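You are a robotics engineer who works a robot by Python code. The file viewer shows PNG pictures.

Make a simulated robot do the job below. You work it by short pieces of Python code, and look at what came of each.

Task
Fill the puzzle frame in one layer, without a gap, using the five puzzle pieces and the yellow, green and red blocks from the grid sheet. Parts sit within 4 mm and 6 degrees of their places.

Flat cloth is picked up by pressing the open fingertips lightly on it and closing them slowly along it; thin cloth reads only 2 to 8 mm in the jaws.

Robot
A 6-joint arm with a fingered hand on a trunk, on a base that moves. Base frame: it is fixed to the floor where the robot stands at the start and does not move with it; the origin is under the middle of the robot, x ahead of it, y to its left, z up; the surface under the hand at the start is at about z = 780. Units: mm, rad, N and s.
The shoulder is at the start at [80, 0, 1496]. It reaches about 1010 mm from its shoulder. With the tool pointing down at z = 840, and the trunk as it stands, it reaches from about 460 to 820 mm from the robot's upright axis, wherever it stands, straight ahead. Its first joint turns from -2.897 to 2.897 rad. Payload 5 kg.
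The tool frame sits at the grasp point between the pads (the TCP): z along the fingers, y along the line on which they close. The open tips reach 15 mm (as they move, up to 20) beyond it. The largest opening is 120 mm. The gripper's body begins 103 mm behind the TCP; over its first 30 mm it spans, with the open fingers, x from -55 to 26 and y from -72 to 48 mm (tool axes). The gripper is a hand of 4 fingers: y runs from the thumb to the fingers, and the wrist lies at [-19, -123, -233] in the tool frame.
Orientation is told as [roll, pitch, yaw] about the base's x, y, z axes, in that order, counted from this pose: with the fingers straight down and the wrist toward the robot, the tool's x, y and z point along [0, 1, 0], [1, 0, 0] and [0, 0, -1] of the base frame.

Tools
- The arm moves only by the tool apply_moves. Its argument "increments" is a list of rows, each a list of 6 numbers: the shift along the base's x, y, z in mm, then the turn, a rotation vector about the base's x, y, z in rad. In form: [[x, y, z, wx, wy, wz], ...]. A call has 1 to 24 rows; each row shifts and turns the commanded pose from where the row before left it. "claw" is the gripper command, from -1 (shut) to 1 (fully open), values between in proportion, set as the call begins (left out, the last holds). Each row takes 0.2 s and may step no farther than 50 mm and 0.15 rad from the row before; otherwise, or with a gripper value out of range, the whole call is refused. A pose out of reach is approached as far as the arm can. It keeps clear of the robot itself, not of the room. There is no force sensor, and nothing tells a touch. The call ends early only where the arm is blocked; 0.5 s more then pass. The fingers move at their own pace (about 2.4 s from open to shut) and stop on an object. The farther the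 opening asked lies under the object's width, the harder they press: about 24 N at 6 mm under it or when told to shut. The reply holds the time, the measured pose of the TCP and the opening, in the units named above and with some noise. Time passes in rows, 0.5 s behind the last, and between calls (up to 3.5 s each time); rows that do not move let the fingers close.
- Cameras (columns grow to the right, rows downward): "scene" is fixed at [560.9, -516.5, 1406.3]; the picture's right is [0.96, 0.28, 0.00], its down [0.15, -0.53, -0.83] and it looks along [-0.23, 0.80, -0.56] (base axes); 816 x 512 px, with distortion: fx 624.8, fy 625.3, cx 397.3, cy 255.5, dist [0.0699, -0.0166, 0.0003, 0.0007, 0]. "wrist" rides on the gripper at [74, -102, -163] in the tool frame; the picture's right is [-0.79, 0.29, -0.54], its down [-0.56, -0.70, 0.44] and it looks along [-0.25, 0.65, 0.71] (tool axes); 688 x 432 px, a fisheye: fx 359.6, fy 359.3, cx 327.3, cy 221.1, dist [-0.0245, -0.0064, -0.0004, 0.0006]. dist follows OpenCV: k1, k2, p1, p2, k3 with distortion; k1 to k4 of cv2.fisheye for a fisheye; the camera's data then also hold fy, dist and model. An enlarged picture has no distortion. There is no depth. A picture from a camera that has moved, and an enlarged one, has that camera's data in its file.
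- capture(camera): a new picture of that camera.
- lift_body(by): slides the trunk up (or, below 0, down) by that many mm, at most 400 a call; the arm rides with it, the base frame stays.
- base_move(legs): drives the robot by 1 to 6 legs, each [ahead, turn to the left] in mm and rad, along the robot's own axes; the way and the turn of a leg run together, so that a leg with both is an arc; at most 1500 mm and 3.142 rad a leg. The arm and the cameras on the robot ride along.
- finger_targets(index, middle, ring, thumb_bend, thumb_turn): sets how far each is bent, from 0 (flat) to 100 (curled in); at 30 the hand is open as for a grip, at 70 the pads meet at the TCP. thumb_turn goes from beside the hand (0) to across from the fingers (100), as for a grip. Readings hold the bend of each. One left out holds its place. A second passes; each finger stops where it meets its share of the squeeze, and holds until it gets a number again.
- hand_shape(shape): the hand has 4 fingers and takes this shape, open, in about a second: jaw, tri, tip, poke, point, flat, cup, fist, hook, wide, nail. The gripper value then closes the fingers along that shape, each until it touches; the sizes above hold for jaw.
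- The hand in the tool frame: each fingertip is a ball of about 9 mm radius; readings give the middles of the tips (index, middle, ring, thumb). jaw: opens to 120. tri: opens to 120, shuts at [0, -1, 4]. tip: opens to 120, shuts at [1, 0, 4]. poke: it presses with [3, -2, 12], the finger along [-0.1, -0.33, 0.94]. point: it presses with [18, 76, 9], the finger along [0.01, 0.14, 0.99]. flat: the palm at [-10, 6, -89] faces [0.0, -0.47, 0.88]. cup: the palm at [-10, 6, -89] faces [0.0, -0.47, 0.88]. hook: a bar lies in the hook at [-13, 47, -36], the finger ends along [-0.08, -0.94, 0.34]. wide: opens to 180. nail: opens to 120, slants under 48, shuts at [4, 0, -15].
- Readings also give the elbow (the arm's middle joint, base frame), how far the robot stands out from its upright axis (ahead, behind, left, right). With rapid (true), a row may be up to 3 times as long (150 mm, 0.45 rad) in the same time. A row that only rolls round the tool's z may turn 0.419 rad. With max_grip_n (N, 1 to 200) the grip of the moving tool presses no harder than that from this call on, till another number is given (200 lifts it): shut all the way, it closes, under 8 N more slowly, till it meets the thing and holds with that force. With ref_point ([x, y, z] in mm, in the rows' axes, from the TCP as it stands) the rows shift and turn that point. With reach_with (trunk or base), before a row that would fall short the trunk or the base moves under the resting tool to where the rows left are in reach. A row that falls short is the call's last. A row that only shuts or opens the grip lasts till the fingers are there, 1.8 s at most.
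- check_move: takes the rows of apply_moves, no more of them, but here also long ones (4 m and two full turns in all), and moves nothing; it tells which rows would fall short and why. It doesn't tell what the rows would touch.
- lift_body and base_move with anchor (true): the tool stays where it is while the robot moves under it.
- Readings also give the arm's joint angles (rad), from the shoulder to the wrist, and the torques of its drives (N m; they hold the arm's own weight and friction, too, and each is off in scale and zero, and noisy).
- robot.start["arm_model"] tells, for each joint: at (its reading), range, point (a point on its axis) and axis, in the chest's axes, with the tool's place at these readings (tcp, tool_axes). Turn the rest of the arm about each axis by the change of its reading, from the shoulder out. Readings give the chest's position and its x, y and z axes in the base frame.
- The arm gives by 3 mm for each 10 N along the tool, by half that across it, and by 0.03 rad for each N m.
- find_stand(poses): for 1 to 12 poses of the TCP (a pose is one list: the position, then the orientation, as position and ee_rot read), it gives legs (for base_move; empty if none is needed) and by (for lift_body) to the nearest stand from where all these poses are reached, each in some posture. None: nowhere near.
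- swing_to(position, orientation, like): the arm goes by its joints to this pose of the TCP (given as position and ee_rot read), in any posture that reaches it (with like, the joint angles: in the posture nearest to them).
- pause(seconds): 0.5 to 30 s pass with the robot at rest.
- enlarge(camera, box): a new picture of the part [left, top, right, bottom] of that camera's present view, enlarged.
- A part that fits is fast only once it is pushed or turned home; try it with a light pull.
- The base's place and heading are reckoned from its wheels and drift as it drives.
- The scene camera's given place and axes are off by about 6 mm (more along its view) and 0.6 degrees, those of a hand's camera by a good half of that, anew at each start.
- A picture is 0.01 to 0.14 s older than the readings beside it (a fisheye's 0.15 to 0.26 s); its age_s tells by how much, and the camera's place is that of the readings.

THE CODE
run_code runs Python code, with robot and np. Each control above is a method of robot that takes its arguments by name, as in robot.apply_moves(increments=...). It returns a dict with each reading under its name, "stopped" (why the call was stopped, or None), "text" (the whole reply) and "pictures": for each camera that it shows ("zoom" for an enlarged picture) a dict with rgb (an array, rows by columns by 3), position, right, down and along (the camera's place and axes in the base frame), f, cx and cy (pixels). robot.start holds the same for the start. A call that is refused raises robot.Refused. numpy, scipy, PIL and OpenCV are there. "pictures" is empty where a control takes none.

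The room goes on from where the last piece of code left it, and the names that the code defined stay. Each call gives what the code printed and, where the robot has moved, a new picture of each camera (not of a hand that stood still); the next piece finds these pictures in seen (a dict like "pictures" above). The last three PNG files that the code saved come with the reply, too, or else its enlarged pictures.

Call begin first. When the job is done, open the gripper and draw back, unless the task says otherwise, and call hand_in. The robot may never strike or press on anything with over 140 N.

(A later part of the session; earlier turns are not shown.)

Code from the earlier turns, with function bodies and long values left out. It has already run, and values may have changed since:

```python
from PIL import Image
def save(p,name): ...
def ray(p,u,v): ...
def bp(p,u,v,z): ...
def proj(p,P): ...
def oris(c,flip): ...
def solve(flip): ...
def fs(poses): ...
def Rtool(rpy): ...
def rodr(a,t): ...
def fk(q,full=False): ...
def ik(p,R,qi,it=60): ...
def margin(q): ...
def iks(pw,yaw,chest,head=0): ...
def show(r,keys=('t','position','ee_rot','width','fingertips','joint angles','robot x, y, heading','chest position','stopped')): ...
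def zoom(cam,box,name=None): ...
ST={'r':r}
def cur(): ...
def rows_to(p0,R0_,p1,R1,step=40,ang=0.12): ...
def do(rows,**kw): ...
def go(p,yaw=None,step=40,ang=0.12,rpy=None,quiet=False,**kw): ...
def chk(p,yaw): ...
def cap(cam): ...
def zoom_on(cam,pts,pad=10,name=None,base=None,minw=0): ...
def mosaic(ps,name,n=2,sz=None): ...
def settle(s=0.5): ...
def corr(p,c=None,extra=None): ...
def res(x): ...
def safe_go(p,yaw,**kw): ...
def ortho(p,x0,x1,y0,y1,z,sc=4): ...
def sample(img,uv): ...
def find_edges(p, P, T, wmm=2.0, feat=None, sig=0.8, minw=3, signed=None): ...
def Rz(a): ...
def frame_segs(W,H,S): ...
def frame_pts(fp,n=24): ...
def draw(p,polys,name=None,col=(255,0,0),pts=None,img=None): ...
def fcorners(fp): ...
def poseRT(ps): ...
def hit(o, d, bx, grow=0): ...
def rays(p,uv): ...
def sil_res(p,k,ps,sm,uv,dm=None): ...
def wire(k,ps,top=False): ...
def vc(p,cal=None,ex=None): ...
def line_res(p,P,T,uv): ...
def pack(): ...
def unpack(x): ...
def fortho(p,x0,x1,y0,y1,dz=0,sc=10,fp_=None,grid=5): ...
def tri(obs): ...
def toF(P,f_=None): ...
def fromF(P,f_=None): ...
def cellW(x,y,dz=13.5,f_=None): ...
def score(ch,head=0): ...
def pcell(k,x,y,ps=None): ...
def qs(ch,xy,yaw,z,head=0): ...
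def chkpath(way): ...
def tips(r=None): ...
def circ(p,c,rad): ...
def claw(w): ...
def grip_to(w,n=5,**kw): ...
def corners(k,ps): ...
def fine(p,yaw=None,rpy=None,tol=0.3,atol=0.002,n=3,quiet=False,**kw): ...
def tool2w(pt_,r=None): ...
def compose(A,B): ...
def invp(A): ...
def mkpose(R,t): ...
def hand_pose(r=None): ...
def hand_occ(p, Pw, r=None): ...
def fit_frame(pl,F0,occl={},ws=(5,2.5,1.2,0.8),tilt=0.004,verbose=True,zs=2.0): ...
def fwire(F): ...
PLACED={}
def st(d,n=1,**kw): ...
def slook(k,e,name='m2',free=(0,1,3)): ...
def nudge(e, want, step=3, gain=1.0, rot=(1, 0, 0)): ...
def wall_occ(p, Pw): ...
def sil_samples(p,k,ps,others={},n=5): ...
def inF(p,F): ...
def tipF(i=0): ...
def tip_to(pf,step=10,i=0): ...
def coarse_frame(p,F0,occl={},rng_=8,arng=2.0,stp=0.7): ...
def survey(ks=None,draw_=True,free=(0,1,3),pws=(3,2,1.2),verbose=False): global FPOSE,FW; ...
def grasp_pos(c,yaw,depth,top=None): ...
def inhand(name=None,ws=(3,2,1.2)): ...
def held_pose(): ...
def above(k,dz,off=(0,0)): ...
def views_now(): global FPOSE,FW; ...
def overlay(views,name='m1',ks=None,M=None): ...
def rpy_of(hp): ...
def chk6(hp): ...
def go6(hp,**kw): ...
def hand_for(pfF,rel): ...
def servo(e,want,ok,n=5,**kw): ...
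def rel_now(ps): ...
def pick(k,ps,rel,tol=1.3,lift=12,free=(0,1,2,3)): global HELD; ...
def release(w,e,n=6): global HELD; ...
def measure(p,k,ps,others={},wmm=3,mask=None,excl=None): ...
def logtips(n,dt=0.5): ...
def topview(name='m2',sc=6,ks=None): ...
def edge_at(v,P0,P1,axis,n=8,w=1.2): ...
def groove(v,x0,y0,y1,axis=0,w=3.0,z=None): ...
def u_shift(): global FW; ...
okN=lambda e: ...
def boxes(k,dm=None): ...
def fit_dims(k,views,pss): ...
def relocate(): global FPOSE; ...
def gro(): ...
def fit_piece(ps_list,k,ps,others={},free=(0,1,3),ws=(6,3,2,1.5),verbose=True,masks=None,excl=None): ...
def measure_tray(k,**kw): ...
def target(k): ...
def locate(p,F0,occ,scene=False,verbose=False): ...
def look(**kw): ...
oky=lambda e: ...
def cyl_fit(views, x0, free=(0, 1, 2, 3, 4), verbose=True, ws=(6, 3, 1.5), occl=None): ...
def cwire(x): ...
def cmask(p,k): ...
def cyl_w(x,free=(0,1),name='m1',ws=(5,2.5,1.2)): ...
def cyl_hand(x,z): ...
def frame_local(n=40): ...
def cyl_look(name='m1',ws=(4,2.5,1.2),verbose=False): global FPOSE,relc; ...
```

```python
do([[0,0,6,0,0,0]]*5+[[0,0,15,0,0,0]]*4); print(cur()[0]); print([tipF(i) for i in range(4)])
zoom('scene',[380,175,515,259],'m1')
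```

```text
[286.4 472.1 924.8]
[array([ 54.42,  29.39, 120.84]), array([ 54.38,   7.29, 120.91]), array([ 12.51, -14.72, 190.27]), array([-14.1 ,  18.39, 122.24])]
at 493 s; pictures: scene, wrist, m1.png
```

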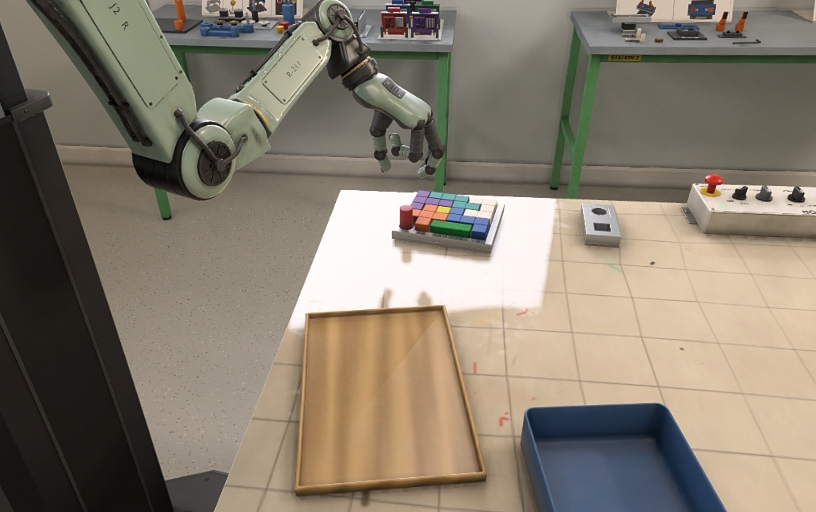

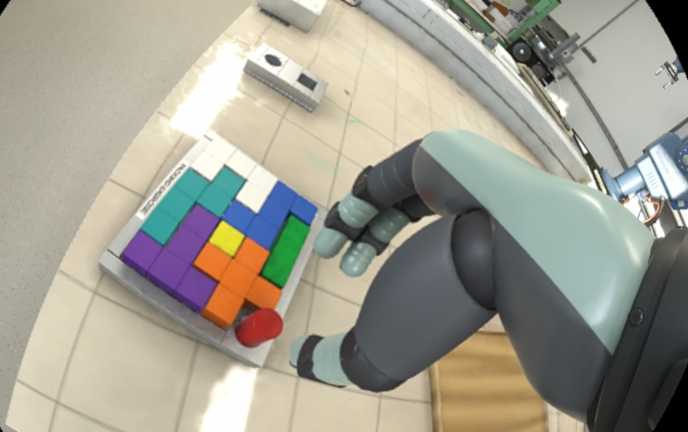

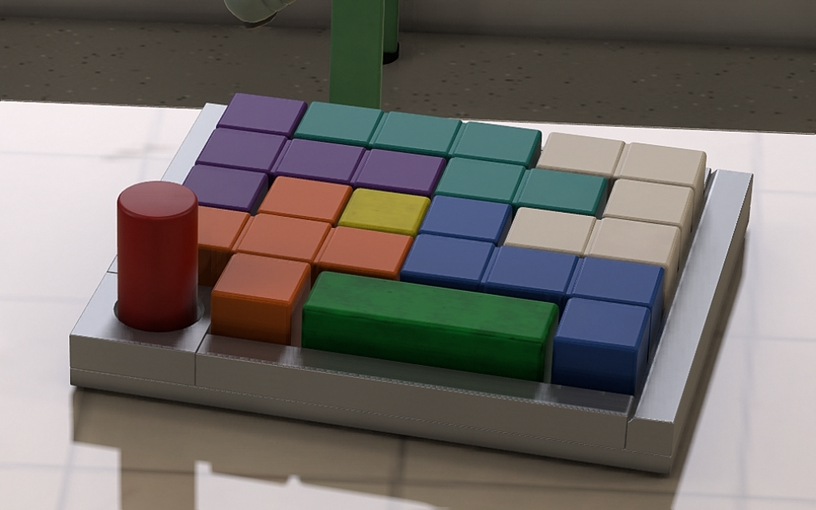

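```python
safe_go((462,505,925),22)
do([[0]*6]*6,claw=1)
topview('m2')
print(PLACED)
```

```text
at [460.5, 505.9, 924.8] [0.001, 0.006, 0.384] w 50.9 q [-0.983, 0.401, 0.0, 1.466, -0.353, -1.332, 0.586] chest z 1455.8
{'Z': array([134.58,  54.79,  13.8 ,  -0.02,   0.  ,   0.  ]), 'X': array([54.19, 53.37, 13.8 , -0.01,  0.  ,  0.  ]), 'T': array([ 53.75, 107.18,  13.8 ,   0.01,   0.  ,   0.  ]), 'U': array([161.24, 107.1 ,  13.8 ,  -0.  ,   0.  ,   0.  ]), 'N': array([106.44, 134.02,  13.8 ,   0.  ,   0.  ,   0.  ]), 'g': array([107.34,  27.34,  12.75,   0.  ,   0.  ,   0.  ]), 'y': array([81.58, 80.28, 13.5 ,  0.  ,  0.  ,  0.  ])}
at 501 s; pictures: scene, wrist, m2.png
```

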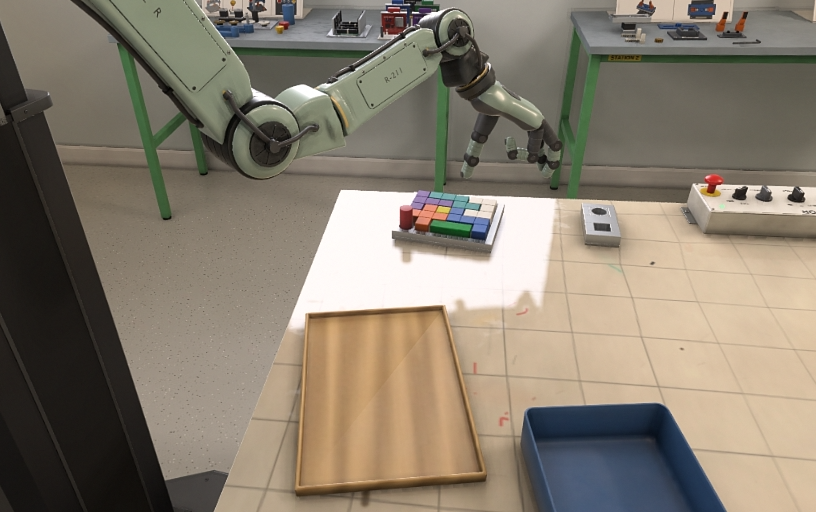

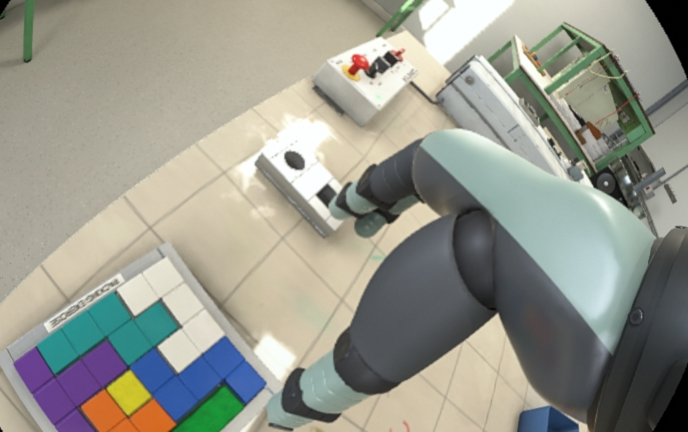

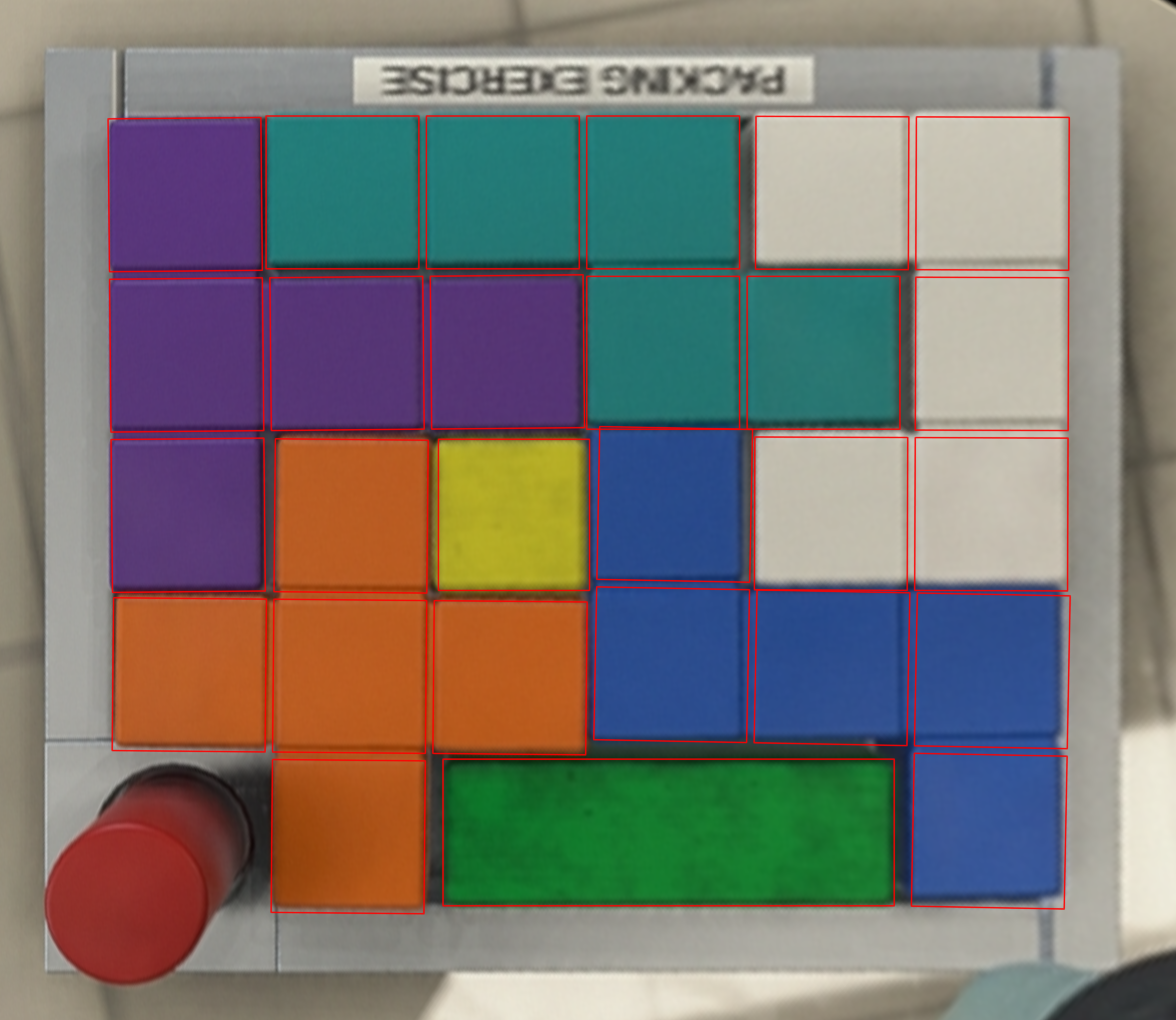

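```python
safe_go((480,400,980),20)
robot.pause(seconds=2)
now=robot.capture(camera='scene')['pictures']['scene']['rgb']
st=robot.start['pictures']['scene']['rgb']
Image.fromarray(np.concatenate([st,now],1)).save('m1.png')
zoom('scene',[380,175,515,259],'m2')
```

```text
at [480.0, 399.8, 979.6] [-0.001, -0.005, 0.356] w 114.7 q [-0.833, 0.269, 0.0, 1.833, -0.281, -1.508, 0.407] chest z 1456.7
at 504 s; pictures: scene, wrist, m1.png, m2.png
```

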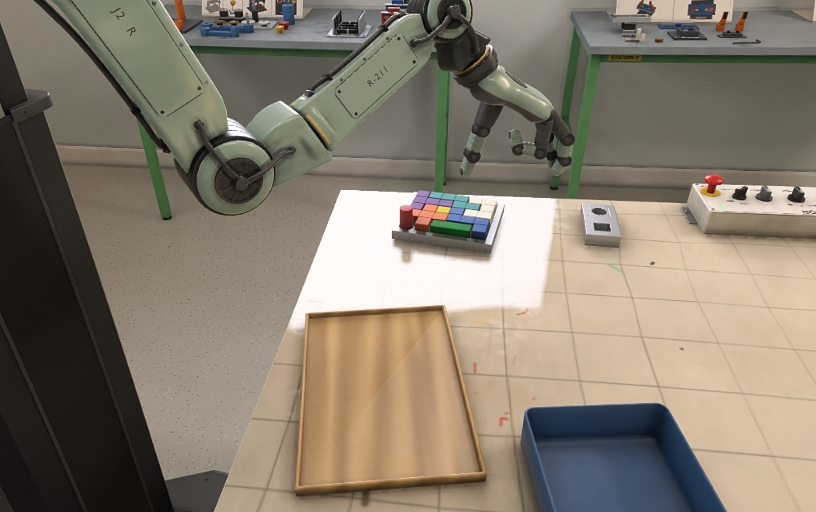

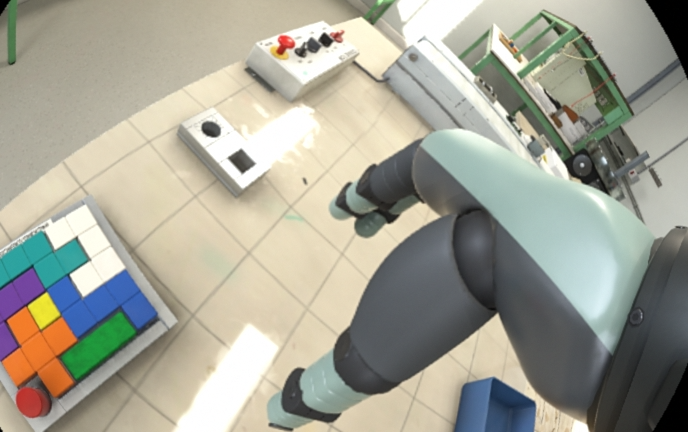

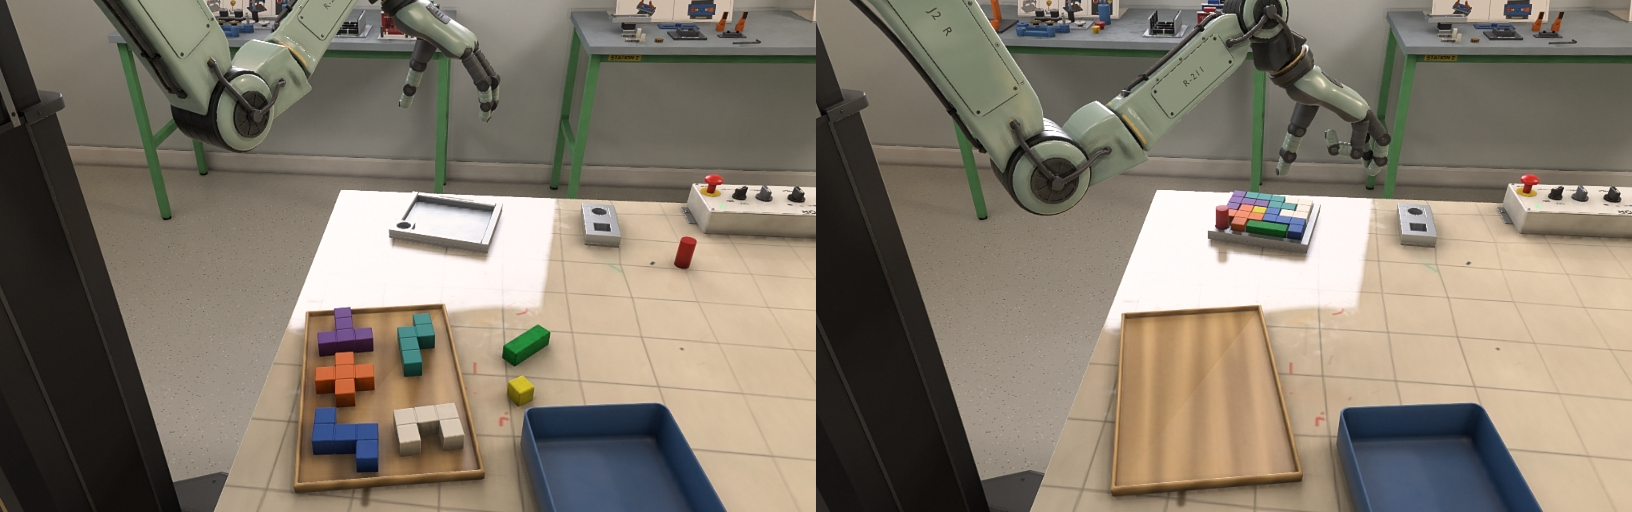

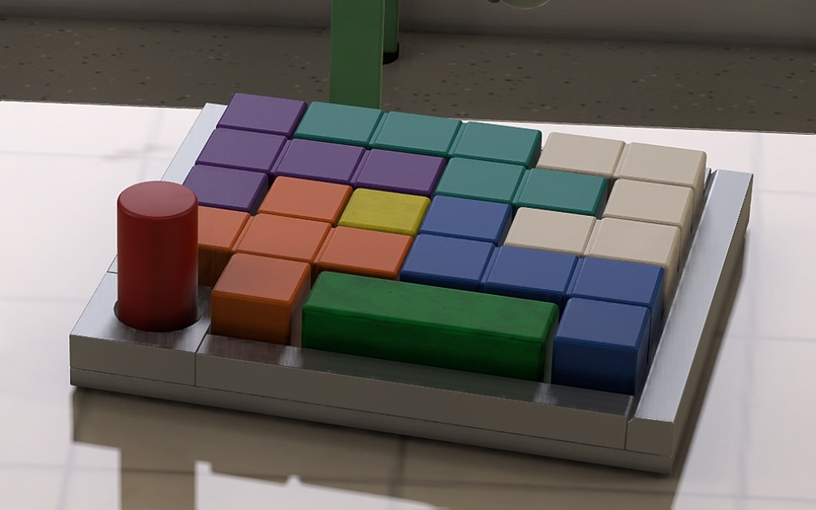

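Request:
hand_in()

```text
Handed in.
```

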